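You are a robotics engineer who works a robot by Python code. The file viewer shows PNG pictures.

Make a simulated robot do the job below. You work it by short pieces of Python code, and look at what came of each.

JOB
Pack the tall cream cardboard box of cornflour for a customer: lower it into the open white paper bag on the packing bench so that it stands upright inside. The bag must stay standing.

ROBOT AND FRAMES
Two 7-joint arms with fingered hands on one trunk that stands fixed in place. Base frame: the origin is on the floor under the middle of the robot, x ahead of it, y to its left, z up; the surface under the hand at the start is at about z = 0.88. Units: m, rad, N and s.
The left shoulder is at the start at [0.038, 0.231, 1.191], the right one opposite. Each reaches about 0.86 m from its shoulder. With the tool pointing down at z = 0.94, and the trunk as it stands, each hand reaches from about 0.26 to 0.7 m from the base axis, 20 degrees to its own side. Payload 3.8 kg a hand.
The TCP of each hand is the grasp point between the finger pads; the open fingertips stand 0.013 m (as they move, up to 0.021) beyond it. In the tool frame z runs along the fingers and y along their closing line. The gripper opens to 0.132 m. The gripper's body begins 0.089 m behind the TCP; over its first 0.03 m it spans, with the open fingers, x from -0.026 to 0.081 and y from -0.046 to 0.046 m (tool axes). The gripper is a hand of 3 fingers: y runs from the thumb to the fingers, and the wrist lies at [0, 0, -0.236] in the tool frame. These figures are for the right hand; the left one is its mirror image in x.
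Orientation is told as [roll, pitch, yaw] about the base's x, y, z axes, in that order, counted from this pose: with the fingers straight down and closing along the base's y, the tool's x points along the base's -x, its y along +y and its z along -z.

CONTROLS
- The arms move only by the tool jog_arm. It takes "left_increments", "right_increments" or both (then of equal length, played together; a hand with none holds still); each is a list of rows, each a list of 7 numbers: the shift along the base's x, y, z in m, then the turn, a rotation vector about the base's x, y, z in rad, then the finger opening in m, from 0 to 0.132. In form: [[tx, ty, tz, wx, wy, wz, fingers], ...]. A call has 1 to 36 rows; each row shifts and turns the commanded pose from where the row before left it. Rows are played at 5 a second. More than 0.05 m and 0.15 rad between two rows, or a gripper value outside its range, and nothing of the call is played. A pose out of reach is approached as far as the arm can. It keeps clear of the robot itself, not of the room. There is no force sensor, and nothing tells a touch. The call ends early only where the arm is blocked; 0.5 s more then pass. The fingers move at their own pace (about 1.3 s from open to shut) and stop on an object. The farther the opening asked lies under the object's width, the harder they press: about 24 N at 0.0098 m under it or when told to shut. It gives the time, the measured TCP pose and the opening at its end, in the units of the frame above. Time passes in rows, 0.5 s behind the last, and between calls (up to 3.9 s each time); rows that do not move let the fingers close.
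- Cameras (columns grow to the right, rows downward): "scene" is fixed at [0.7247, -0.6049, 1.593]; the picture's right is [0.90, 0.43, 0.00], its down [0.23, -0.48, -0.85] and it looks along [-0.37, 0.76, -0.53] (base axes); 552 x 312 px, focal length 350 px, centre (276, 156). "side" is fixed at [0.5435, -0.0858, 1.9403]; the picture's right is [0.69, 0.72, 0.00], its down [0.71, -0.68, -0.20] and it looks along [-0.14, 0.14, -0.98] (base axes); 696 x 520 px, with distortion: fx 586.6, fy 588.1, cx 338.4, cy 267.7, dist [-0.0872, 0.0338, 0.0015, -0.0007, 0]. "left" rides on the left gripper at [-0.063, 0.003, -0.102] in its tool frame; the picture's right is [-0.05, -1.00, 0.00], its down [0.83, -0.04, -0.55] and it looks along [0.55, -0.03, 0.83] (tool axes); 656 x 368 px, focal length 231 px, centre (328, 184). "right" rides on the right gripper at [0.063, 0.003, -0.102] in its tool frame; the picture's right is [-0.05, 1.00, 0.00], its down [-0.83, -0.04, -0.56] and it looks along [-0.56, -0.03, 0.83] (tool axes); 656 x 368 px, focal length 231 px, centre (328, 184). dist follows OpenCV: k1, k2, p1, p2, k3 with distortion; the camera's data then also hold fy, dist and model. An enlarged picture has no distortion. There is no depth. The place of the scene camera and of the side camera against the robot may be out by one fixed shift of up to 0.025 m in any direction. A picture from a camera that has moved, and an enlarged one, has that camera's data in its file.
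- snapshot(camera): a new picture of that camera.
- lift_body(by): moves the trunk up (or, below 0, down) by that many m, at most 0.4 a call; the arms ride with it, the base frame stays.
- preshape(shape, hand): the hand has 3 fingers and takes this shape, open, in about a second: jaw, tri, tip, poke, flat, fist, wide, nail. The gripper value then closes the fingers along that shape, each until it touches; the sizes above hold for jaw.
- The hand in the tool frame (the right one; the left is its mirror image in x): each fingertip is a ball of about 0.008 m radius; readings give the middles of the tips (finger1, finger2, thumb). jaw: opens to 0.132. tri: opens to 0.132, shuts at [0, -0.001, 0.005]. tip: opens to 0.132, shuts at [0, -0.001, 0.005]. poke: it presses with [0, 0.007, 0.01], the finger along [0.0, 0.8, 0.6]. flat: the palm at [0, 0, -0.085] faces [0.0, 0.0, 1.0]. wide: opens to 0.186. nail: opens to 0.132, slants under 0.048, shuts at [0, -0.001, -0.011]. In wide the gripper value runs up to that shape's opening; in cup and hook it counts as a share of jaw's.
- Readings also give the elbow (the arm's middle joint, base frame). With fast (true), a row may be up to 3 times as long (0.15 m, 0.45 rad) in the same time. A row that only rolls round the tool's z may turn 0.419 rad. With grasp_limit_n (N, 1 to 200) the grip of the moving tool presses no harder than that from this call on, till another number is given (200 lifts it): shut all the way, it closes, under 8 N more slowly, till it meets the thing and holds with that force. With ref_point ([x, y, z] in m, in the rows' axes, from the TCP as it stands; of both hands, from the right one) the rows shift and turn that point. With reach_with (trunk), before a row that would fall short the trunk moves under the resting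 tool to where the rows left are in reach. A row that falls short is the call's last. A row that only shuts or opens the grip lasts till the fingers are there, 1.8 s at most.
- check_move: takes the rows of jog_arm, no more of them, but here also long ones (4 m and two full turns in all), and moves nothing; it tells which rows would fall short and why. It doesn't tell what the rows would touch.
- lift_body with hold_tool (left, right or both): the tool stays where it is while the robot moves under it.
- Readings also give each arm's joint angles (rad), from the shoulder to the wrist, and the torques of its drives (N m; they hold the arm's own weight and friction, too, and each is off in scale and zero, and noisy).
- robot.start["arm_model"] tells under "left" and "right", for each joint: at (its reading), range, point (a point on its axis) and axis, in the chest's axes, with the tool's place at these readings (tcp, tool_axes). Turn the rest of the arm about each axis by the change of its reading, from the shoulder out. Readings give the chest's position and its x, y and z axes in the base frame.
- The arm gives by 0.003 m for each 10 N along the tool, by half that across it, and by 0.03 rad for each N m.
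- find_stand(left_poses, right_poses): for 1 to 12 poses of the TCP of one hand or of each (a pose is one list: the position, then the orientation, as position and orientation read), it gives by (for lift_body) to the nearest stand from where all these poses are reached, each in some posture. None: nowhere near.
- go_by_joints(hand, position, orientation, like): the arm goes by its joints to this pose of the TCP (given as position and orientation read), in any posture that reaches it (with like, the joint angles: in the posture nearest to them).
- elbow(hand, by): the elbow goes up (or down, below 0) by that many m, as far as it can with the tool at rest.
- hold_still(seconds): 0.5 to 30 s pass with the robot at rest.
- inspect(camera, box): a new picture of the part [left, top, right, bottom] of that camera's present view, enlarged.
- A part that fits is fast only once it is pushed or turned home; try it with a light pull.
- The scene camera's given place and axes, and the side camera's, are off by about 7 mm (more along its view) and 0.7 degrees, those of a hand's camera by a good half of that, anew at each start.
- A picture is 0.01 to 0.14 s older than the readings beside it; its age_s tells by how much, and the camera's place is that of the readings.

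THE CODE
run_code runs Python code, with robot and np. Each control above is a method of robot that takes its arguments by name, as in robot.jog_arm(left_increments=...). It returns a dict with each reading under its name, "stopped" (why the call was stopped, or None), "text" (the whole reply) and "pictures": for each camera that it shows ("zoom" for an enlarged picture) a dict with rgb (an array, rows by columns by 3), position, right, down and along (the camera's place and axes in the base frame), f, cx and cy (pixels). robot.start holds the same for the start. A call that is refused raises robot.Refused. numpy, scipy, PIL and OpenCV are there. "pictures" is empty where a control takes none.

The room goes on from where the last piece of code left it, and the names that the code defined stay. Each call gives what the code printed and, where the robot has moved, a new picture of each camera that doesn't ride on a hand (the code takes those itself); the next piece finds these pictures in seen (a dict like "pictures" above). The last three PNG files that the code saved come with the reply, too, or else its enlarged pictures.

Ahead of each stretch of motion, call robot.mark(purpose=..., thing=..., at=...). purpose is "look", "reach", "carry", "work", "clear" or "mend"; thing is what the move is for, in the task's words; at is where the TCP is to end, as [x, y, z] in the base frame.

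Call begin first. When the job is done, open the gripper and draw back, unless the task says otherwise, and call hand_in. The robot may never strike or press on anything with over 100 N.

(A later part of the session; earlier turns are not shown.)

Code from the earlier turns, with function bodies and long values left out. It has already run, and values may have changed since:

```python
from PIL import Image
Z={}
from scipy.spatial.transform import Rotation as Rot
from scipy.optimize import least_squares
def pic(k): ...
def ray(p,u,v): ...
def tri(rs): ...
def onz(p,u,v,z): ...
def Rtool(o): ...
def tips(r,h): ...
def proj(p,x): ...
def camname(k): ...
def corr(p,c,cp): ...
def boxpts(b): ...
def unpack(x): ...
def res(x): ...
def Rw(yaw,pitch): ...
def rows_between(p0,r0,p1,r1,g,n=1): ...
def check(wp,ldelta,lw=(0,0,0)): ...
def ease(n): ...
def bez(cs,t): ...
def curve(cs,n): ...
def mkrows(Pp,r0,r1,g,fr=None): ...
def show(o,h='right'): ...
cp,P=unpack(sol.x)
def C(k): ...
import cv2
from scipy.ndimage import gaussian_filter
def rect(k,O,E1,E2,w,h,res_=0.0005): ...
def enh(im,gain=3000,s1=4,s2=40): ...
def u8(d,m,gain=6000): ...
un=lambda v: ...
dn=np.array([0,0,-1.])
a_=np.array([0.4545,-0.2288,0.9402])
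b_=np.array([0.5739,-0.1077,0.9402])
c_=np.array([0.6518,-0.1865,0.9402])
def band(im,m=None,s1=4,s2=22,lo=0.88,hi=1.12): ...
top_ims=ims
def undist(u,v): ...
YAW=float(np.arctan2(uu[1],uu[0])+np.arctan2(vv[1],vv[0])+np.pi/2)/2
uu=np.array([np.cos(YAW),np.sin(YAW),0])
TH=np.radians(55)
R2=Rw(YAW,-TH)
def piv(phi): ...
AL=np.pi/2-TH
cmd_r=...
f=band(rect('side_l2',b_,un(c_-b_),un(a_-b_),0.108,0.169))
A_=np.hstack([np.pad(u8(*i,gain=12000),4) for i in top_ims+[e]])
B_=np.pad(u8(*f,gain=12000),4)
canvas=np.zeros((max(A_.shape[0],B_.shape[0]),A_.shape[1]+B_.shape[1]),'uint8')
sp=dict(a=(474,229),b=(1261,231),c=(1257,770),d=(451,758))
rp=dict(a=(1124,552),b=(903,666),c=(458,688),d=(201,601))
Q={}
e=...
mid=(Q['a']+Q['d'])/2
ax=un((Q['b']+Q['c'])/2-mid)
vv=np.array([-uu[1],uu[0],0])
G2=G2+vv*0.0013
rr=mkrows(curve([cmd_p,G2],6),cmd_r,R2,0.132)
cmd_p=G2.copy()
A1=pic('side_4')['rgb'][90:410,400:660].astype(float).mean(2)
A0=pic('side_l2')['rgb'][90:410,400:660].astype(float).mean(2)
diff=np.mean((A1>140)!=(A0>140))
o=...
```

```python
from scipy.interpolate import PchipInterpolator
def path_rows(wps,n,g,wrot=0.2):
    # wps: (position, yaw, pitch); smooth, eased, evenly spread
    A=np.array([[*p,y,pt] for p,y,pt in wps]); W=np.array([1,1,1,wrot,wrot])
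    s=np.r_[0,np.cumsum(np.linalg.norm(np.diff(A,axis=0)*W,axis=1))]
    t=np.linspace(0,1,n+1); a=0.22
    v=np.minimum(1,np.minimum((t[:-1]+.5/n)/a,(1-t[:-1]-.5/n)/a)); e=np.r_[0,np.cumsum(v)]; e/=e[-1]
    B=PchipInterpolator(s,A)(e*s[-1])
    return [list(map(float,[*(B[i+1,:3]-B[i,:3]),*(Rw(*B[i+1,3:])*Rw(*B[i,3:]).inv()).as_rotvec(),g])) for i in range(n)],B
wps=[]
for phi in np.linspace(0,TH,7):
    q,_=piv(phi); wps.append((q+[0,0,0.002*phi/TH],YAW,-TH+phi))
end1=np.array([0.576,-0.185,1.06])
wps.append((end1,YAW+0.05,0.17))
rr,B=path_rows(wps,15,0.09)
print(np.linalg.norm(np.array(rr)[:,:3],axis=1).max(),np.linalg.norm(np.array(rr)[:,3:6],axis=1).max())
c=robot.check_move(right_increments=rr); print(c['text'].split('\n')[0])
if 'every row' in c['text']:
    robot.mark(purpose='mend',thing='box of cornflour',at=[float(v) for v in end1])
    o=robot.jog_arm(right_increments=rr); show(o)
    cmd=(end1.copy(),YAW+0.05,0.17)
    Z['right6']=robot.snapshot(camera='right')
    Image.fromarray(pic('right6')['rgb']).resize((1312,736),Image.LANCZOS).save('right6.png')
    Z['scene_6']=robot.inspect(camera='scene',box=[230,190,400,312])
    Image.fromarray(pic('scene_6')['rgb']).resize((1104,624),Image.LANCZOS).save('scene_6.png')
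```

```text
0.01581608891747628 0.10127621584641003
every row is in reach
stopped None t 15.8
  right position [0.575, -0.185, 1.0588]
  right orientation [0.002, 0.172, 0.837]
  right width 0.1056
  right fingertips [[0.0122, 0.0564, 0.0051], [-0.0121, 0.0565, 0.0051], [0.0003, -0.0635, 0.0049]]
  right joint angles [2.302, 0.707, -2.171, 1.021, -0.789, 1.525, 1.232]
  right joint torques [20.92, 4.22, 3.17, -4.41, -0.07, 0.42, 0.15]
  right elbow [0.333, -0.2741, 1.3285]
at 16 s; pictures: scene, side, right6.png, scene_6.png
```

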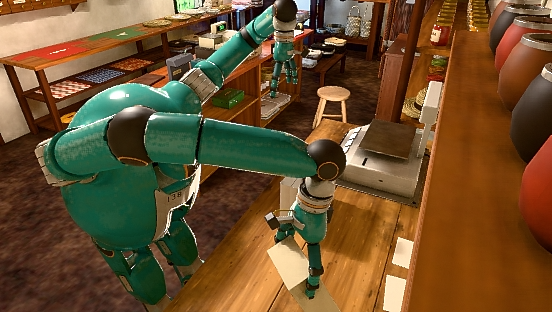

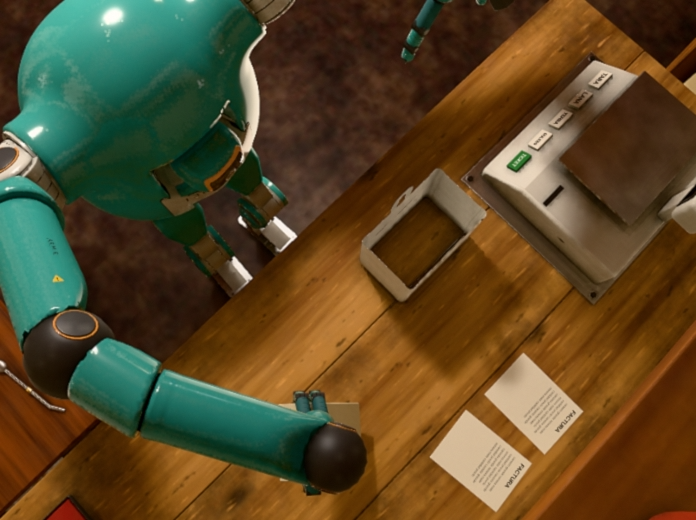

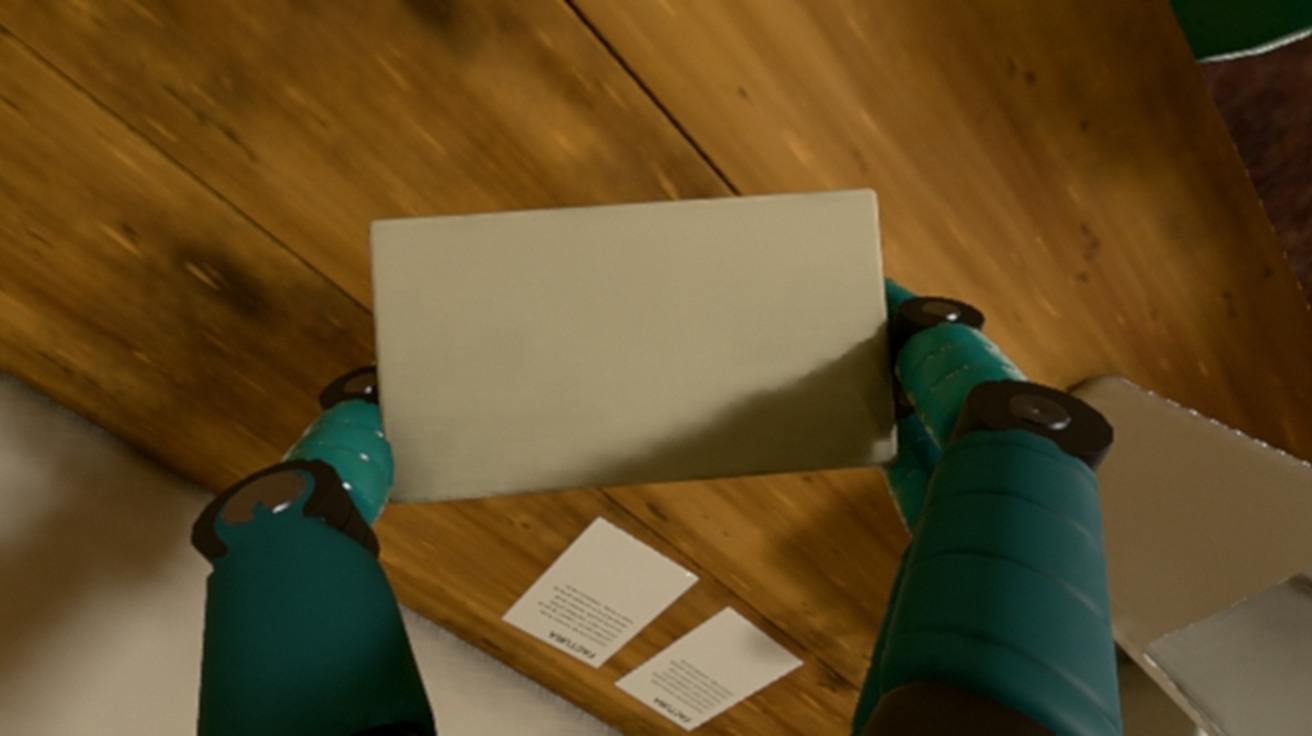

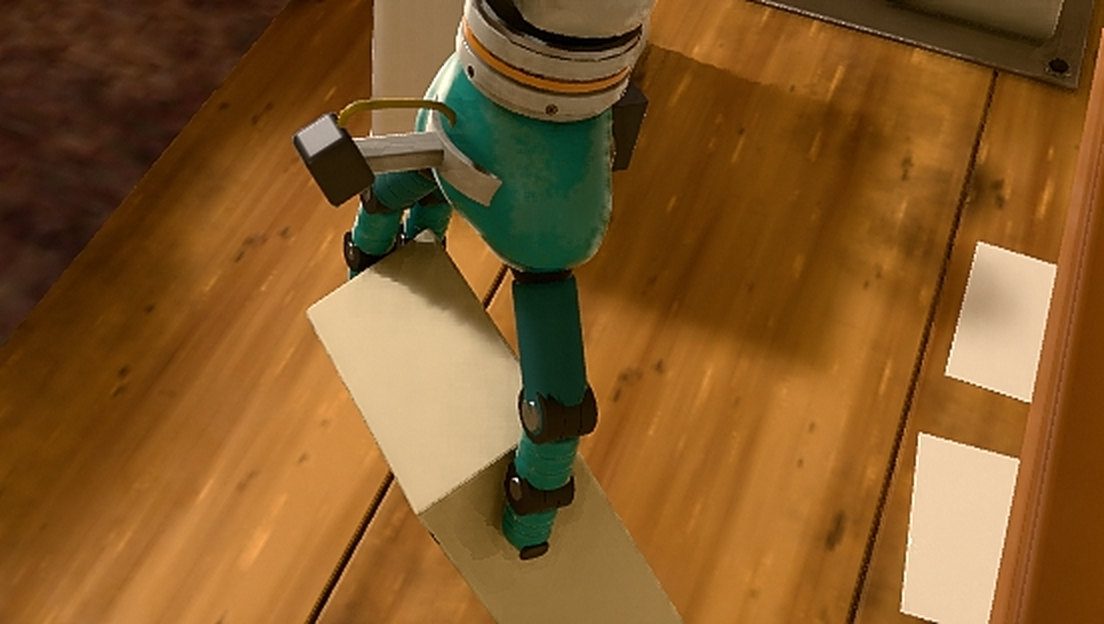

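```python
Z['r_6']=robot.inspect(camera='right',box=[170,80,470,265])
Z['scene_6b']=robot.inspect(camera='scene',box=[255,225,345,295])
Z['side_6']=robot.inspect(camera='side',box=[265,380,385,500])
for k in ['r_6','side_6']:
    p=pic(k); im=Image.fromarray(p['rgb']); im=im.resize((im.width*2,im.height*2),Image.LANCZOS); im.save(k+'.png')
# box frame: x = thin way (A->B), y = A->D negative, z = up; origin in the middle of the top
Wd,Ld,Hd=0.0582,0.108,0.169
BP=dict(A=(-Wd/2,Ld/2,0),B=(Wd/2,Ld/2,0),C=(Wd/2,-Ld/2,0),D=(-Wd/2,-Ld/2,0))
for k in 'ABCD': BP[k+'0']=(BP[k][0],BP[k][1],-Hd)
BP={k:np.array(v,float) for k,v in BP.items()}
def fitbox(ob,p0,r0):
    def f(x):
        R=Rot.from_rotvec(x[3:])*r0; r=[]
        for n_,k,u,v in ob:
            p=C(k); X_=p0+x[:3]+R.apply(BP[n_]); dist=(X_-p['position'])@p['along']
            r+=list((proj(p,X_)-np.array([u,v])/2)*dist/p['f']/(0.0005 if camname(k)=='right' else 0.001))
        return r
    s=least_squares(f,np.zeros(6),x_scale=0.01); print('res',np.round(s.fun,1))
    return p0+s.x[:3],Rot.from_rotvec(s.x[3:])*r0
Rh=Rot.from_euler('xyz',o['right_orientation']); ph=np.array(o['right_position'])
pb,Rb=fitbox([('A','right6',877,188),('B','right6',897,464),('C','right6',388,504),('D','right6',369,222),('A','scene_6',305,313),('D','scene_6',419,514)],ph,Rh*Rw(0,-AL))
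print(pb,Rb.as_euler('xyz'),'rel',(Rh.inv()*Rb).as_euler('xyz'),'TCP in box',Rb.inv().apply(ph-pb))
ims=[]
for k in ['r_6','scene_6b']:
    im=rect(k,pb+Rb.apply(BP['A']),Rb.apply([1,0,0]),Rb.apply([0,-1,0]),0.058,0.108)
    yy,xx=np.mgrid[:im.shape[0],:im.shape[1]]
    ims.append(band(im,m=(xx<50+yy*0.42),s1=3,lo=0.93,hi=1.07))
Image.fromarray(np.hstack([np.pad(u8(*i,gain=12000),4) for i in top_ims+ims])).resize((5*124*2,224*2)).save('tops.png')
```

```text
res [ 0.1  1.   0.5 -1.2 -0.3 -0.7 -0.6  0.7  0.2 -1.2 -0.   0.3]
[ 0.56495702 -0.19395565  1.07770927] [-0.06553891 -0.41363114  0.86698417] rel [-0.07409409 -0.58547941  0.03427002] TCP in box [ 0.0046025  -0.00037235 -0.02274431]
at 16 s; pictures: r_6.png, side_6.png, tops.png
```

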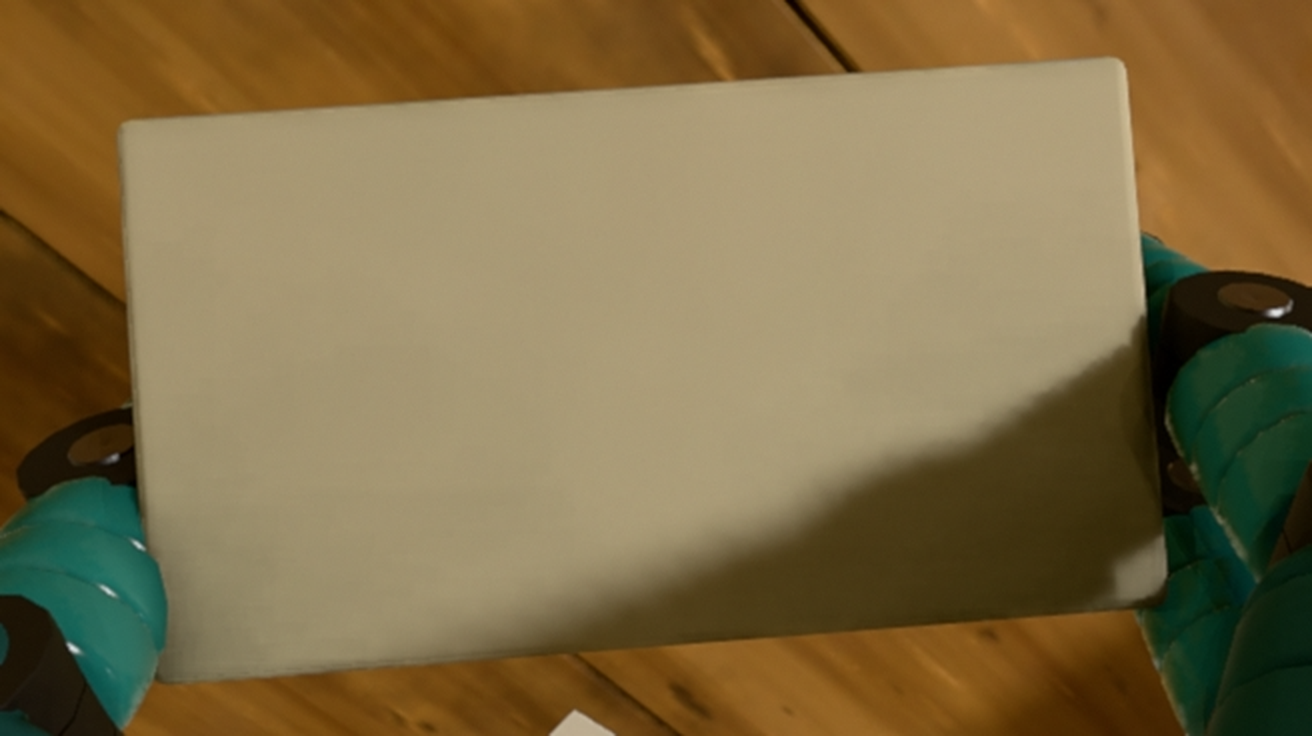

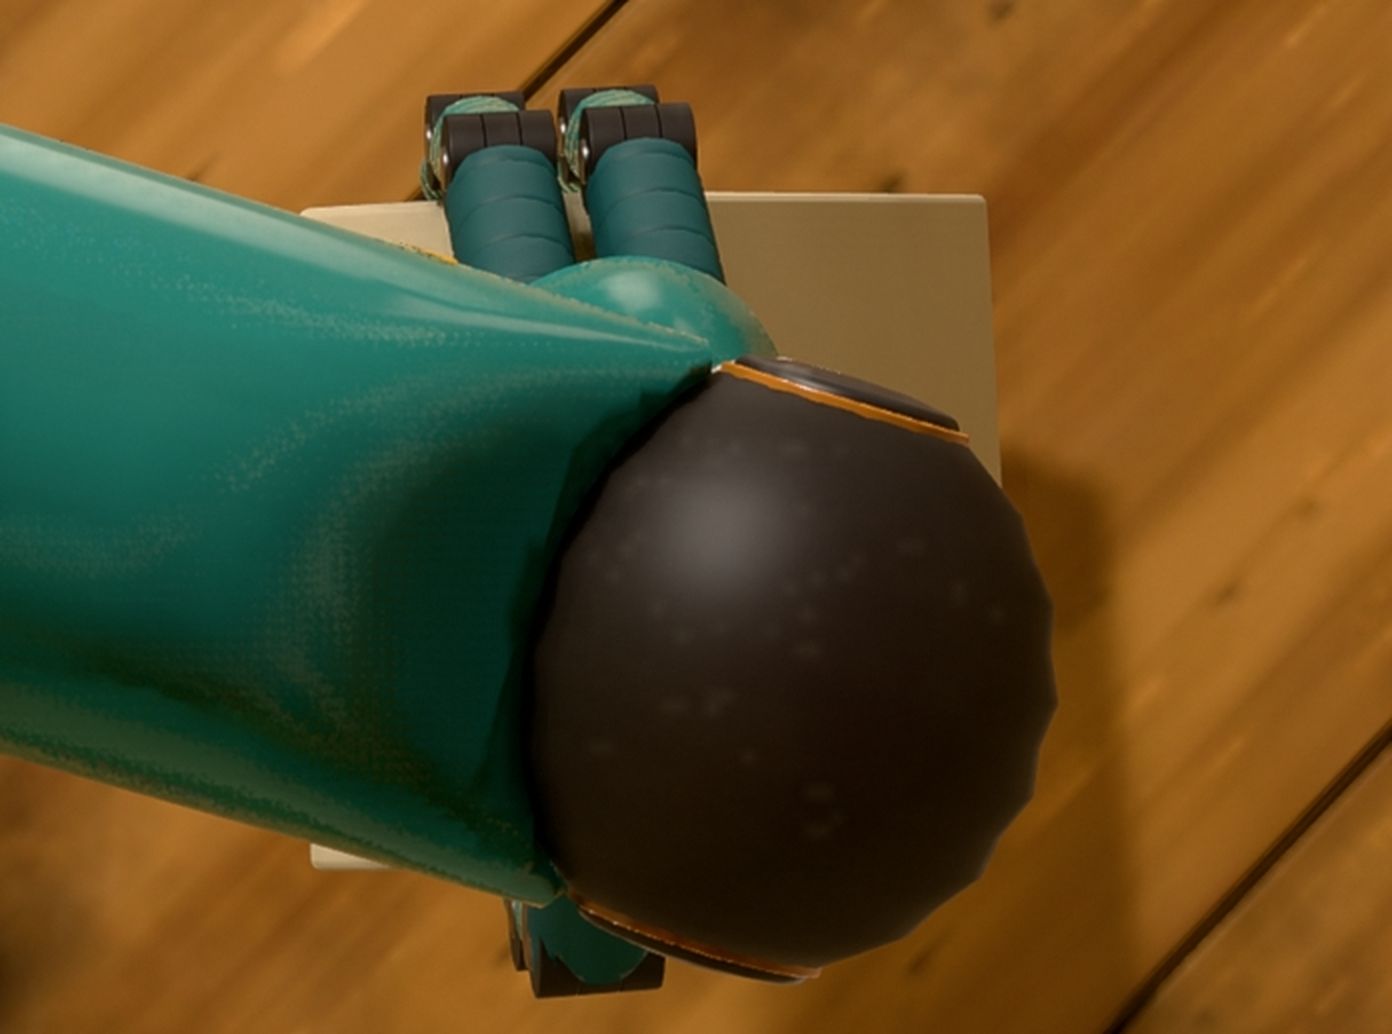

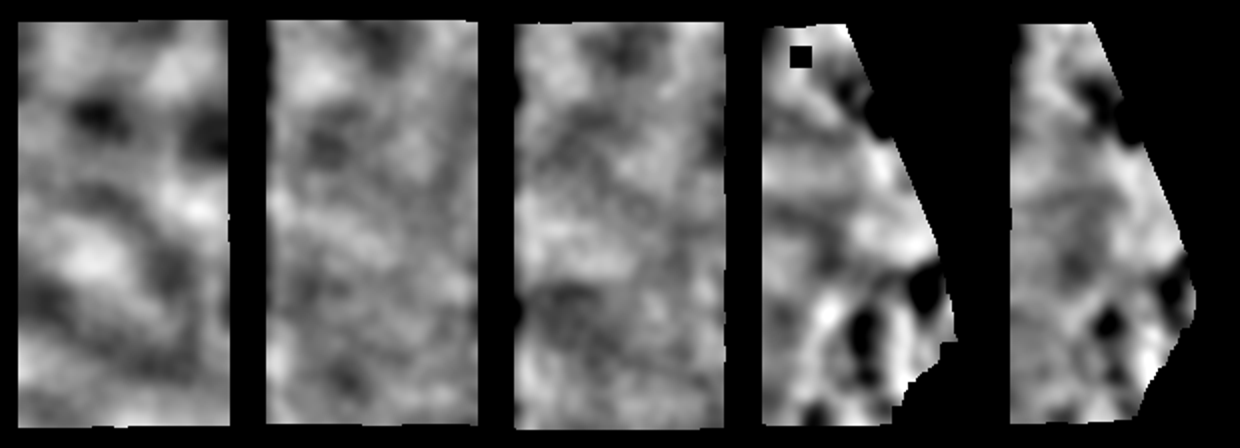

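```python
def bp(im,m,s1=3,s2=14):
    g=np.log(np.maximum(im.mean(2),1)); mm=m.copy()
    yy,xx=np.mgrid[:g.shape[0],:g.shape[1]]/300.
    Bm=np.stack([xx**i*yy**j for i in range(4) for j in range(4) if i+j<=3],-1)
    co=np.linalg.lstsq(Bm[mm],g[mm],rcond=None)[0]; d=(g-Bm@co)*mm
    f=lambda s: gaussian_filter(d,s)/np.maximum(gaussian_filter(mm*1.,s),1e-3)
    return (f(s1)-f(s2))*mm,mm
def okmask(im,lo=0.9,hi=1.1,er=9):
    g=im.mean(2); med=np.median(g[g>40]); mm=(g>lo*med)&(g<hi*med)&(im[...,0]>im[...,1])&(im[...,2]>0.4*im[...,0])
    return cv2.erode(mm.astype('uint8'),np.ones((er,er),'uint8'),borderValue=0)>0
def cc(a,b):
    m=a[1]&b[1]
    if m.sum()<500: return np.nan
    x,y=a[0][m],b[0][m]; x=np.clip(x,-2.5*x.std(),2.5*x.std()); y=np.clip(y,-2.5*y.std(),2.5*y.std())
    return round(float(np.corrcoef(x,y)[0,1]),2)
flips={'same':lambda a:a,'ud':lambda a:a[::-1],'lr':lambda a:a[:,::-1],'both':lambda a:a[::-1,::-1]}
F={}
for k in ['r_box1','scene_box','r_box']:
    im=rect(k,P['A'],un(P['D']-P['A']),dn,0.108,0.169); m=okmask(im); m[230:]=0; m[:16]=0; m[:,:10]=0;m[:,-12:]=0
    F['AD_'+k]=bp(im,m)
for k in ['r_l','scene_l','side_l2','side_4']:
    im=rect(k,Q['b'],un(Q['c']-Q['b']),un(Q['a']-Q['b']),0.108,0.169); m=okmask(im); m[:10]=0;m[-10:]=0;m[:,:10]=0;m[:,-10:]=0
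    if k in('r_l','scene_l'): m[:66,140:]=0
    if k=='side_4': m[290:]=0
    F['UP_'+k]=bp(im,m)
ks=list(F)
for i,a in enumerate(ks):
    for b in ks[i+1:]:
        print(a,b,{n_:cc(F[a],(f(F[b][0]),f(F[b][1]))) for n_,f in flips.items()})
Image.fromarray(np.hstack([np.pad(u8(*F[k],gain=16000),4) for k in ks])).save('faces.png')
T={}
for k in ['side_box','scene_box','r_box']:
    im=rect(k,P['A'],un(P['B']-P['A']),un(P['D']-P['A']),0.058,0.108); m=okmask(im); m[:8]=0;m[-8:]=0;m[:,:8]=0;m[:,-8:]=0; T['old_'+k]=bp(im,m)
for k in ['r_6','scene_6b']:
    im=rect(k,pb+Rb.apply(BP['A']),Rb.apply([1,0,0]),Rb.apply([0,-1,0]),0.058,0.108); m=okmask(im,0.93,1.07); m[:8]=0;m[-8:]=0;m[:,:8]=0;m[:,-8:]=0
    yy,xx=np.mgrid[:im.shape[0],:im.shape[1]]; m&=(xx<38+yy*0.42)&(xx<95); T['new_'+k]=bp(im,m)
ks=list(T)
for i,a in enumerate(ks):
    for b in ks[i+1:]:
        print(a,b,{n_:cc(T[a],(f(T[b][0]),f(T[b][1]))) for n_,f in flips.items()})
Image.fromarray(np.hstack([np.pad(u8(*T[k],gain=16000),4) for k in ks])).resize((5*124*2,224*2)).save('tops.png')
```

```text
AD_r_box1 AD_scene_box {'same': 0.23, 'ud': 0.11, 'lr': -0.02, 'both': 0.01}
AD_r_box1 AD_r_box {'same': 0.08, 'ud': -0.09, 'lr': -0.19, 'both': -0.26}
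AD_r_box1 UP_r_l {'same': 0.22, 'ud': 0.04, 'lr': 0.11, 'both': 0.13}
AD_r_box1 UP_scene_l {'same': 0.2, 'ud': -0.15, 'lr': 0.09, 'both': 0.16}
AD_r_box1 UP_side_l2 {'same': 0.33, 'ud': 0.0, 'lr': -0.07, 'both': -0.0}
AD_r_box1 UP_side_4 {'same': 0.32, 'ud': -0.13, 'lr': -0.07, 'both': 0.04}
AD_scene_box AD_r_box {'same': 0.17, 'ud': 0.08, 'lr': -0.1, 'both': -0.13}
AD_scene_box UP_r_l {'same': 0.25, 'ud': 0.02, 'lr': -0.05, 'both': 0.05}
AD_scene_box UP_scene_l {'same': 0.3, 'ud': 0.01, 'lr': 0.01, 'both': -0.14}
AD_scene_box UP_side_l2 {'same': 0.25, 'ud': 0.06, 'lr': -0.01, 'both': -0.08}
AD_scene_box UP_side_4 {'same': 0.22, 'ud': 0.1, 'lr': -0.04, 'both': -0.01}
AD_r_box UP_r_l {'same': 0.01, 'ud': 0.14, 'lr': -0.16, 'both': 0.0}
AD_r_box UP_scene_l {'same': -0.01, 'ud': -0.06, 'lr': -0.01, 'both': 0.03}
AD_r_box UP_side_l2 {'same': 0.15, 'ud': -0.14, 'lr': -0.11, 'both': -0.02}
AD_r_box UP_side_4 {'same': 0.18, 'ud': -0.08, 'lr': -0.05, 'both': 0.04}
UP_r_l UP_scene_l {'same': 0.38, 'ud': 0.13, 'lr': -0.02, 'both': -0.28}
UP_r_l UP_side_l2 {'same': 0.34, 'ud': 0.0, 'lr': 0.04, 'both': 0.05}
UP_r_l UP_side_4 {'same': 0.35, 'ud': -0.03, 'lr': 0.04, 'both': -0.08}
UP_scene_l UP_side_l2 {'same': 0.33, 'ud': -0.04, 'lr': 0.03, 'both': -0.13}
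UP_scene_l UP_side_4 {'same': 0.44, 'ud': 0.05, 'lr': 0.01, 'both': -0.09}
UP_side_l2 UP_side_4 {'same': 0.86, 'ud': -0.05, 'lr': -0.1, 'both': -0.0}
old_side_box old_scene_box {'same': 0.35, 'ud': -0.11, 'lr': 0.24, 'both': -0.19}
old_side_box old_r_box {'same': 0.59, 'ud': -0.15, 'lr': 0.12, 'both': 0.13}
old_side_box new_r_6 {'same': 0.06, 'ud': 0.17, 'lr': 0.13, 'both': 0.02}
old_side_box new_scene_6b {'same': 0.15, 'ud': 0.15, 'lr': 0.19, 'both': -0.01}
old_scene_box old_r_box {'same': 0.59, 'ud': -0.03, 'lr': 0.18, 'both': -0.18}
old_scene_box new_r_6 {'same': 0.0, 'ud': -0.0, 'lr': 0.19, 'both': 0.26}
old_scene_box new_scene_6b {'same': 0.05, 'ud': -0.08, 'lr': 0.14, 'both': 0.2}
old_r_box new_r_6 {'same': 0.05, 'ud': 0.07, 'lr': 0.2, 'both': 0.24}
old_r_box new_scene_6b {'same': 0.1, 'ud': 0.07, 'lr': 0.23, 'both': 0.17}
new_r_6 new_scene_6b {'same': 0.84, 'ud': 0.25, 'lr': 0.17, 'both': -0.02}
at 16 s; pictures: faces.png, tops.png
```

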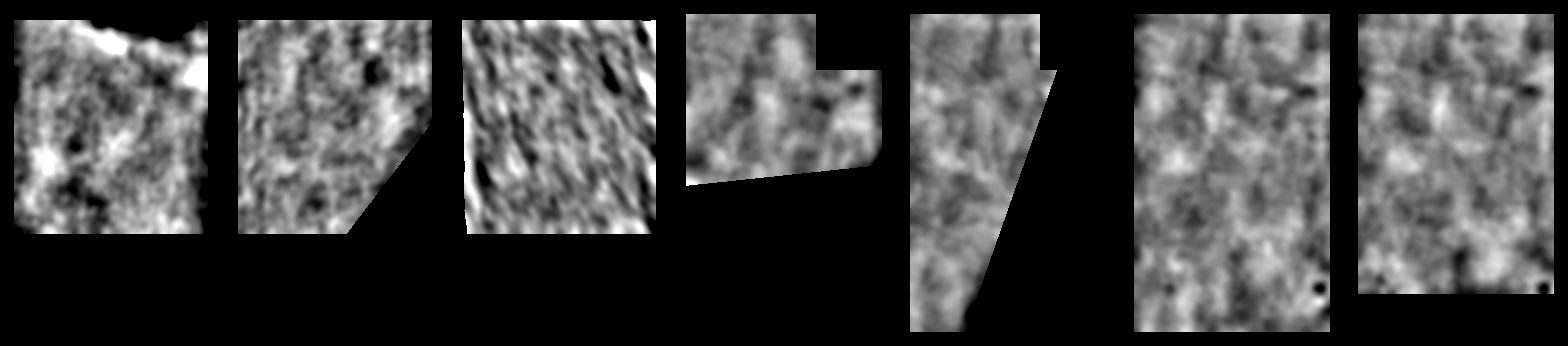

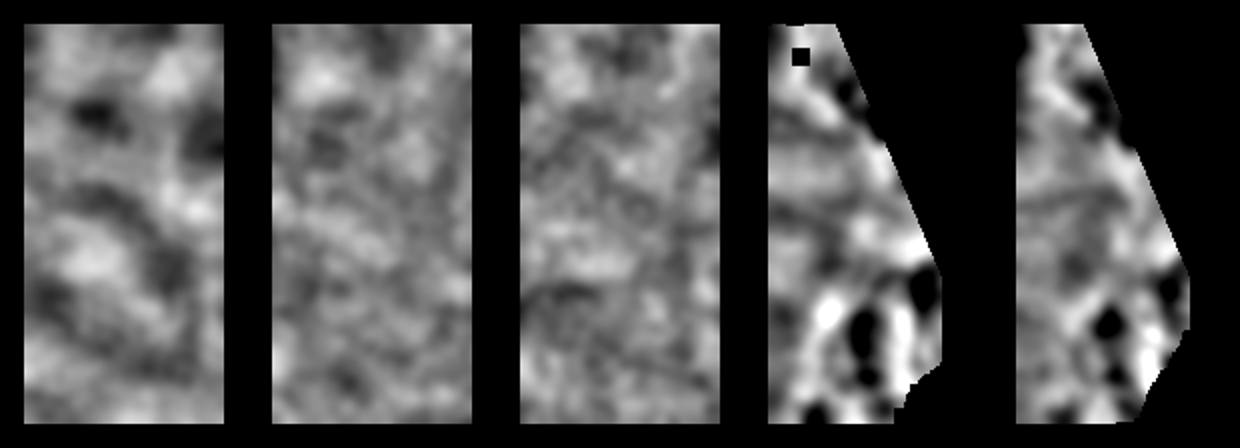

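```python
Z['scene_6c']=robot.inspect(camera='scene',box=[280,255,350,312])
N={}
im=rect('r_box',P['A'],un(P['B']-P['A']),dn,0.058,0.169); m=okmask(im); m[:10]=0;m[270:]=0;m[:,:8]=0;m[:,-8:]=0; N['AB_old']=bp(im,m); raw=[im]
im=rect('scene_box',P['D'],un(P['C']-P['D']),dn,0.058,0.169); m=okmask(im); m[:10]=0;m[270:]=0;m[:,:8]=0;m[:,-8:]=0; N['DC_old']=bp(im,m); raw.append(im)
im=rect('scene_6c',pb+Rb.apply(BP['D']),Rb.apply([1,0,0]),Rb.apply([0,0,-1]),0.058,0.169); m=okmask(im); m[:110]=0;m[:,:8]=0;m[:,-8:]=0; raw.append(im)
if m.sum()>500: N['DC_new']=bp(im,m)
Image.fromarray(np.hstack([np.pad(u8(*N[k],gain=16000),4) for k in N]+[np.pad(r.mean(2).astype('uint8'),4) for r in raw])).resize((124*(len(N)+3)*2,346*2)).save('narrow.png')
def comp(l):
    d=sum(a[0]/a[0][a[1]].std() for a in l); w=sum(a[1]*1. for a in l); return d/np.maximum(w,1),w>0
TOP=comp([T['old_side_box'],T['old_scene_box'],T['old_r_box']]); UP=comp([F['UP_side_l2'],F['UP_scene_l'],F['UP_r_l']]); AD=comp([F['AD_r_box1'],F['AD_scene_box']])
from scipy.signal import fftconvolve
def search(a,b,minov=0.6):
    out=[]
    for tr in (0,1):
        for n_,f in flips.items():
            x,mx=f(a[0]),f(a[1])*1.
            if tr: x,mx=x.T,mx.T
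            x=np.clip(x/x[mx>0].std(),-2.5,2.5)*mx; my=b[1]*1.; y=np.clip(b[0]/b[0][b[1]].std(),-2.5,2.5)*my
            cv=lambda p,q: fftconvolve(p,q[::-1,::-1])
            nn=cv(my,mx); r=cv(y,x)/np.sqrt(np.maximum(cv(y*y,mx)*cv(my,x*x),1e-6)); r[nn<minov*min(mx.sum(),my.sum())]=0
            i=np.unravel_index(r.argmax(),r.shape)
            out.append((round(float(r.max()),2),tr,n_,(i[0]-(x.shape[0]-1)+x.shape[0]/2-y.shape[0]/2,i[1]-(x.shape[1]-1)+x.shape[1]/2-y.shape[1]/2)))
    return sorted(out,reverse=True)[:3]
print('top in UP',search(TOP,UP)); print('AB in UP',search(N['AB_old'],UP)); print('AD in UP',search(AD,UP)); print('DC in UP',search(N['DC_old'],UP)); print('top in AB',search(TOP,N['AB_old']))
print('DC in AB',search(N['DC_old'],N['AB_old']))
```

```text
top in UP [(0.44, 0, 'both', (np.float64(-139.0), np.float64(-47.0))), (0.42, 1, 'ud', (np.float64(113.0), np.float64(41.0))), (0.41, 1, 'both', (np.float64(-134.0), np.float64(19.0)))]
AB in UP [(0.44, 0, 'same', (np.float64(156.0), np.float64(-17.0))), (0.39, 1, 'lr', (np.float64(67.0), np.float64(-20.0))), (0.37, 0, 'lr', (np.float64(-83.0), np.float64(0.0)))]
AD in UP [(0.4, 0, 'same', (np.float64(-2.0), np.float64(1.0))), (0.33, 1, 'both', (np.float64(-94.0), np.float64(-18.0))), (0.29, 1, 'same', (np.float64(58.0), np.float64(-1.0)))]
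DC in UP [(0.56, 0, 'same', (np.float64(260.0), np.float64(-78.0))), (0.52, 1, 'both', (np.float64(154.0), np.float64(-191.0))), (0.49, 0, 'lr', (np.float64(16.0), np.float64(34.0)))]
top in AB [(0.35, 0, 'ud', (np.float64(45.0), np.float64(23.0))), (0.29, 0, 'lr', (np.float64(-123.0), np.float64(-1.0))), (0.27, 0, 'both', (np.float64(-89.0), np.float64(-18.0)))]
DC in AB [(0.48, 1, 'lr', (np.float64(-124.0), np.float64(142.0))), (0.48, 1, 'both', (np.float64(-130.0), np.float64(-118.0))), (0.45, 0, 'both', (np.float64(-109.0), np.float64(40.0)))]
at 16 s; pictures: narrow.png
```

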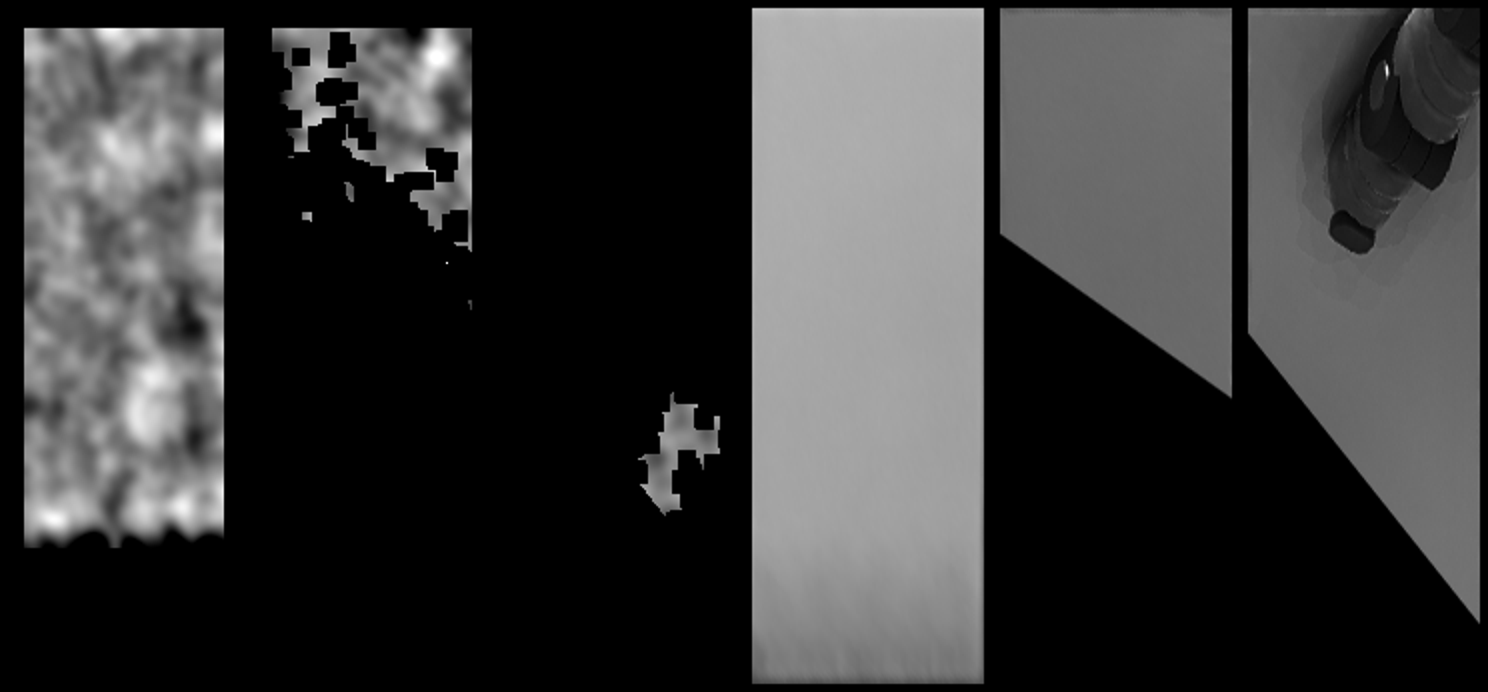

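```python
def gm(im,lo=0.9,hi=1.12,er=9):
    g=im.mean(2); med=np.median(g[g>60]); mm=(g>lo*med)&(g<hi*med)
    return cv2.erode(mm.astype('uint8'),np.ones((er,er),'uint8'),borderValue=0)>0
im=rect('scene_box',P['D'],un(P['C']-P['D']),dn,0.058,0.169); m=gm(im); m[:10]=0;m[:,:6]=0;m[:,-6:]=0; N['DC_old']=bp(im,m)
im=rect('scene_6c',pb+Rb.apply(BP['D']),Rb.apply([1,0,0]),Rb.apply([0,0,-1]),0.058,0.169); m=gm(im); m[:150,18:]=0;m[:10]=0;m[:,:6]=0;m[:,-6:]=0; N['DC_new']=bp(im,m)
for a in ['DC_old','AB_old']:
    print(a,{n_:(cc(N[a],(f(N['DC_new'][0]),f(N['DC_new'][1]))),int((N[a][1]&f(N['DC_new'][1])).sum())) for n_,f in flips.items()})
print('DC_old vs AB_old',{n_:cc(N['AB_old'],(f(N['DC_old'][0]),f(N['DC_old'][1]))) for n_,f in flips.items()})
Image.fromarray(np.hstack([np.pad(u8(*N[k],gain=16000),4) for k in ['AB_old','DC_old','DC_new']])).resize((124*3*2,346*2)).save('narrow.png')
# finer band on the ends
for s1,s2 in [(1.5,5),(2,8)]:
    T2={}
    for k in ['side_box','scene_box','r_box']:
        im=rect(k,P['A'],un(P['B']-P['A']),un(P['D']-P['A']),0.058,0.108); T2[k]=bp(im,T['old_'+k][1],s1,s2)
    for k in ['r_6','scene_6b']:
        im=rect(k,pb+Rb.apply(BP['A']),Rb.apply([1,0,0]),Rb.apply([0,-1,0]),0.058,0.108); T2[k]=bp(im,T['new_'+k][1],s1,s2)
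    o_=comp([T2[k] for k in ['side_box','scene_box','r_box']]); n2=comp([T2[k] for k in ['r_6','scene_6b']])
    print(s1,s2,'old-old',cc(T2['side_box'],T2['r_box']),cc(T2['scene_box'],T2['r_box']),'old-new',{n_:cc(o_,(f(n2[0]),f(n2[1]))) for n_,f in flips.items()})
a=pic('r_6')['rgb'].astype(float); g=a.mean(2); g=gaussian_filter(g,1.2)
Image.fromarray(np.clip((g-np.median(g[80:200,100:500]))*14+128,0,255).astype('uint8')).resize((1312,736),Image.LANCZOS).save('r6c.png')
```

```text
DC_old {'same': (0.17, 1867), 'ud': (0.27, 4716), 'lr': (-0.09, 2166), 'both': (0.38, 3540)}
AB_old {'same': (-0.19, 8661), 'ud': (-0.07, 8387), 'lr': (-0.12, 8661), 'both': (0.21, 8387)}
DC_old vs AB_old {'same': -0.11, 'ud': -0.06, 'lr': -0.15, 'both': -0.17}
1.5 5 old-old 0.21 0.22 old-new {'same': 0.05, 'ud': 0.02, 'lr': 0.08, 'both': 0.05}
2 8 old-old 0.44 0.39 old-new {'same': 0.1, 'ud': 0.03, 'lr': 0.16, 'both': 0.09}
at 16 s; pictures: narrow.png, r6c.png
```

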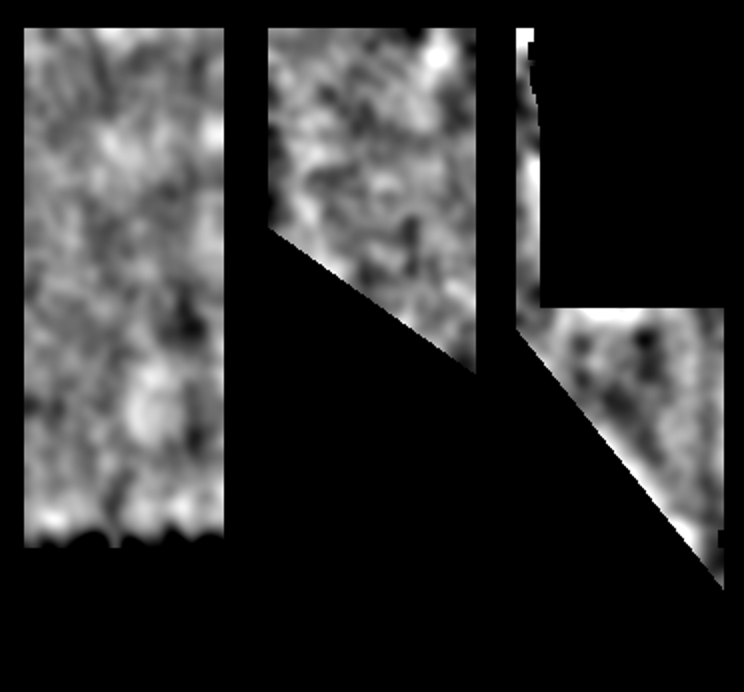

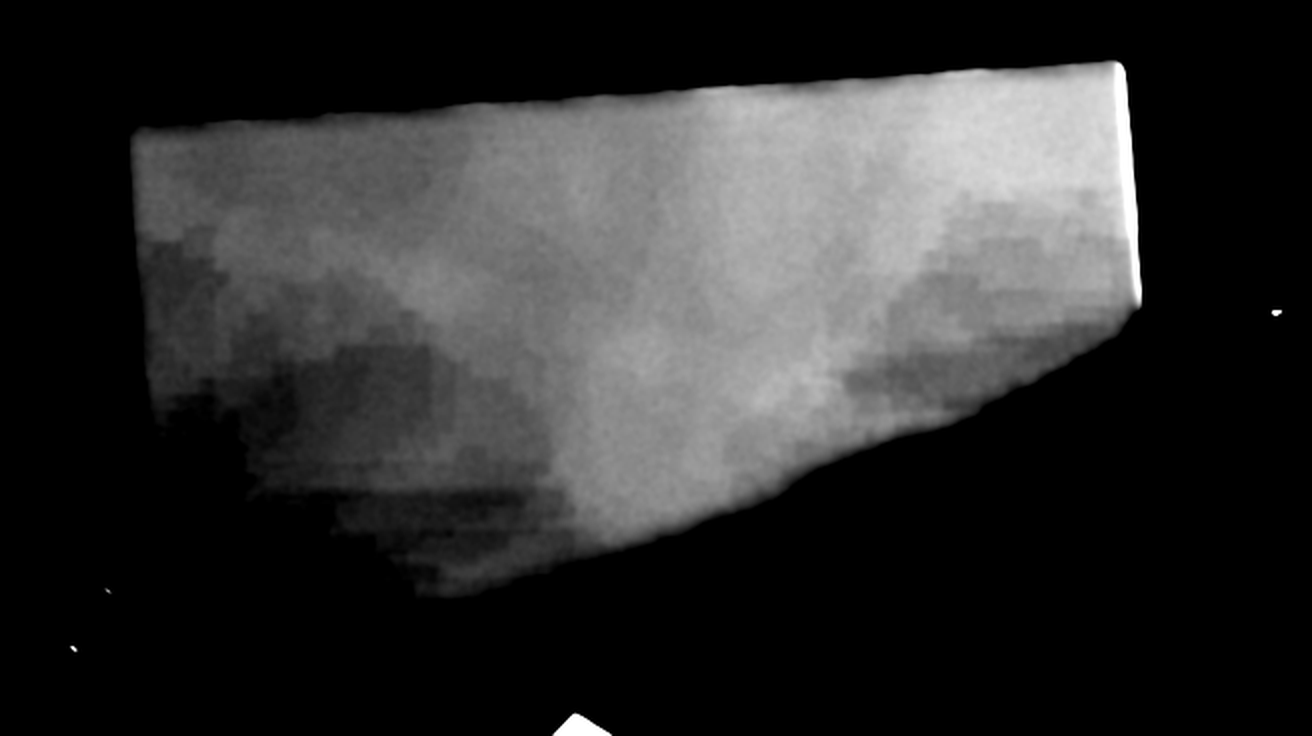

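```python
poly=np.array([(150,150),(1100,85),(1100,175),(945,185),(825,345),(715,415),(695,480),(595,510),(570,410),(440,300),(220,215),(150,215)])//2
mk=np.zeros((368,656,3),'uint8'); cv2.fillPoly(mk,[poly.astype('i4')],(255,255,255))
Z['r_mask']={'pictures':{'zoom':dict(pic('r_6'),rgb=mk)}}
args=(pb+Rb.apply(BP['A']),Rb.apply([1,0,0]),Rb.apply([0,-1,0]),0.058,0.108)
mcl=rect('r_mask',*args)[...,0]>250
def bp2(im,m,s1,s2):
    g=np.log(np.maximum(im.mean(2),1)); yy,xx=np.mgrid[:g.shape[0],:g.shape[1]]/300.
    Bm=np.stack([xx**i*yy**j for i in range(3) for j in range(3) if i+j<=2],-1)
    d=(g-Bm@np.linalg.lstsq(Bm[m],g[m],rcond=None)[0])*m
    f=lambda s: gaussian_filter(d,s)/np.maximum(gaussian_filter(m*1.,s),1e-3)
    return (f(s1)-f(s2))*m,m
olds=[bp2(rect(k,P['A'],un(P['B']-P['A']),un(P['D']-P['A']),0.058,0.108),T['old_'+k][1],3,16) for k in ['side_box','scene_box','r_box']]
news=[bp2(rect(k,*args),mcl,3,16) for k in ['r_6','scene_6b']]
o_=comp(olds); n2=comp(news)
print('new-new',cc(*news),'old-old in mask',cc((olds[0][0],olds[0][1]&mcl),olds[2]),cc((olds[1][0],olds[1][1]&mcl),olds[2]))
print({n_:cc(o_,(f(n2[0]),f(n2[1]))) for n_,f in flips.items()}, 'std',[round(float(a[0][a[1]].std()),4) for a in olds+news])
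Image.fromarray(np.hstack([np.pad(u8(*a,gain=50),4) for a in [o_,n2]]+[np.pad(u8(*a,gain=20000),4) for a in news])).resize((4*124*3,224*3)).save('tops.png')
for er in (15,):
    im=rect('scene_box',P['D'],un(P['C']-P['D']),dn,0.058,0.169); m=gm(im,er=er); m[:12]=0;m[:,:12]=0;m[:,-10:]=0; d0=bp2(im,m,2.5,12)
    im=rect('scene_6c',pb+Rb.apply(BP['D']),Rb.apply([1,0,0]),Rb.apply([0,0,-1]),0.058,0.169); m=gm(im,er=er); m[:160]=0;m[:,:10]=0;m[:,-10:]=0; d1=bp2(im,m,2.5,12)
    print('DC',{n_:(cc(d0,(f(d1[0]),f(d1[1]))),int((d0[1]&f(d1[1])).sum())) for n_,f in flips.items()})
```

```text
new-new 0.65 old-old in mask 0.66 0.62
{'same': -0.08, 'ud': -0.03, 'lr': -0.05, 'both': 0.11} std [0.0028, 0.0019, 0.0022, 0.0028, 0.0022]
DC {'same': (nan, 168), 'ud': (0.12, 3439), 'lr': (nan, 98), 'both': (0.5, 2066)}
at 16 s; pictures: tops.png
```

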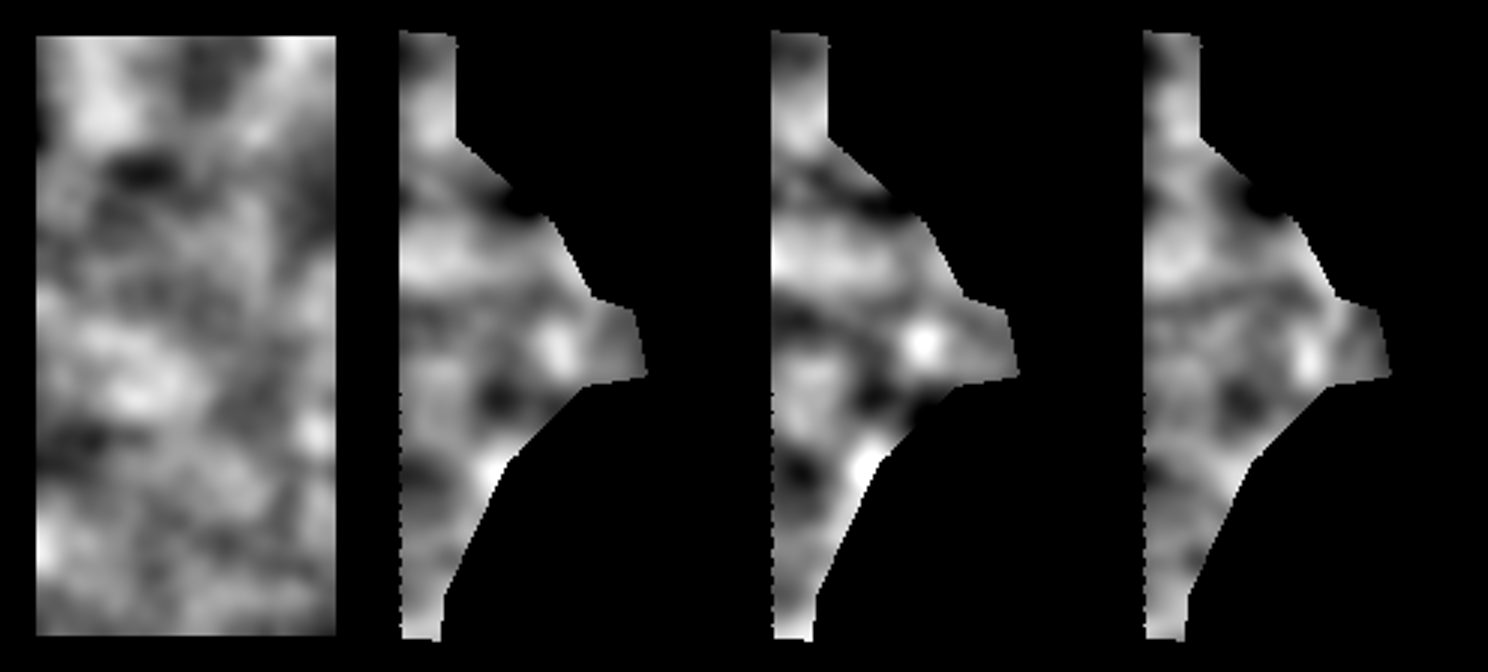

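```python
pb,Rb=fitbox([('A','r_6',1126,56),('B','r_6',1168,606),('C','r_6',156,686),('D','r_6',118,122),('A','scene_6',305,313),('D','scene_6',419,514),('B0','side_6',986,194),('A','side_6',299,210),('D','side_6',311,868)],ph,Rh*Rw(0,-AL))
print(pb,Rb.as_euler('xyz'),'rel',(Rh.inv()*Rb).as_euler('xyz'),'TCP in box',Rb.inv().apply(ph-pb))
print('lowest',[(k,(pb+Rb.apply(BP[k])).round(3)) for k in ['A0','D0']])
for nm,(u,v) in dict(pad1=(245,167),pad2=(303,283),pad3=(143,173),stamp=(190,290)).items(): print(nm,onz(C('right0'),u/2,v/2,0.89).round(3))
print('bench edge',onz(C('right0'),500/2,84/2,0.882).round(3))
rel_p=Rh.inv().apply(pb-ph); rel_R=Rh.inv()*Rb
for yw,cx_,cy_ in [(1.3,0.50,-0.25),(1.45,0.50,-0.25),(np.pi/2,0.50,-0.25),(np.pi/2,0.52,-0.25),(np.pi/2,0.47,-0.25)]:
    w=np.array([np.cos(yw),np.sin(yw),0]); c0=np.array([cx_,cy_,0.915]); T1=c0-0.06*w; T2=c0+0.06*w; up=np.array([0,0,1.])
    wp=[(c0+up*0.11,Rw(yw,0)),(T1,Rw(yw,-TH)),(T1-0.02*w+0.04*up,Rw(yw,-0.8)),(c0+0.065*up,Rw(yw,0)),(T2+0.035*w+0.035*up,Rw(yw,TH)),(T2,Rw(yw,TH)),(c0+up*0.11,Rw(yw,0)),([0.48,-0.1,1.2],Rw(0.6,-0.5)),([0.47,0.03,1.25],Rw(0.05,-AL)),([0.47,0.18,1.25],Rw(0,-AL)),([0.47,0.18,1.028],Rw(0,-AL))]
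    rows=[];p,r=cmd[0],Rw(cmd[1],cmd[2])
    for q,s in wp:
        rows+=rows_between(p,r,q,s,0.09,1);p,r=q,s
    try: print(yw,cx_,cy_,robot.check_move(right_increments=rows)['text'].split('\n')[0][:260])
    except robot.Refused as e: print(e)
```

```text
res [ 0.   0.6  0.2 -1.8 -1.2 -0.9 -1.6  0.7  0.1 -1.  -0.1  0.3 -0.2 -0.7
  1.6 -2.1  1.7 -1.6]
[ 0.56492251 -0.19416899  1.07787801] [-0.06976296 -0.41368056  0.86859889] rel [-0.07864969 -0.58551594  0.03604448] TCP in box [ 0.00470033 -0.00017067 -0.02296681]
lowest [('A0', array([ 0.56 , -0.134,  0.908])), ('D0', array([ 0.641, -0.206,  0.915]))]
pad1 [ 0.359 -0.564  0.89 ]
pad2 [ 0.497 -0.566  0.89 ]
pad3 [ 0.358 -0.682  0.89 ]
stamp [ 0.498 -0.716  0.89 ]
bench edge [ 0.298 -0.264  0.882]
1.3 0.5 -0.25 every row is in reach
1.45 0.5 -0.25 every row is in reach
1.5707963267948966 0.5 -0.25 every row is in reach
1.5707963267948966 0.52 -0.25 every row is in reach
1.5707963267948966 0.47 -0.25 every row is in reach
at 16 s; pictures: scene, side
```

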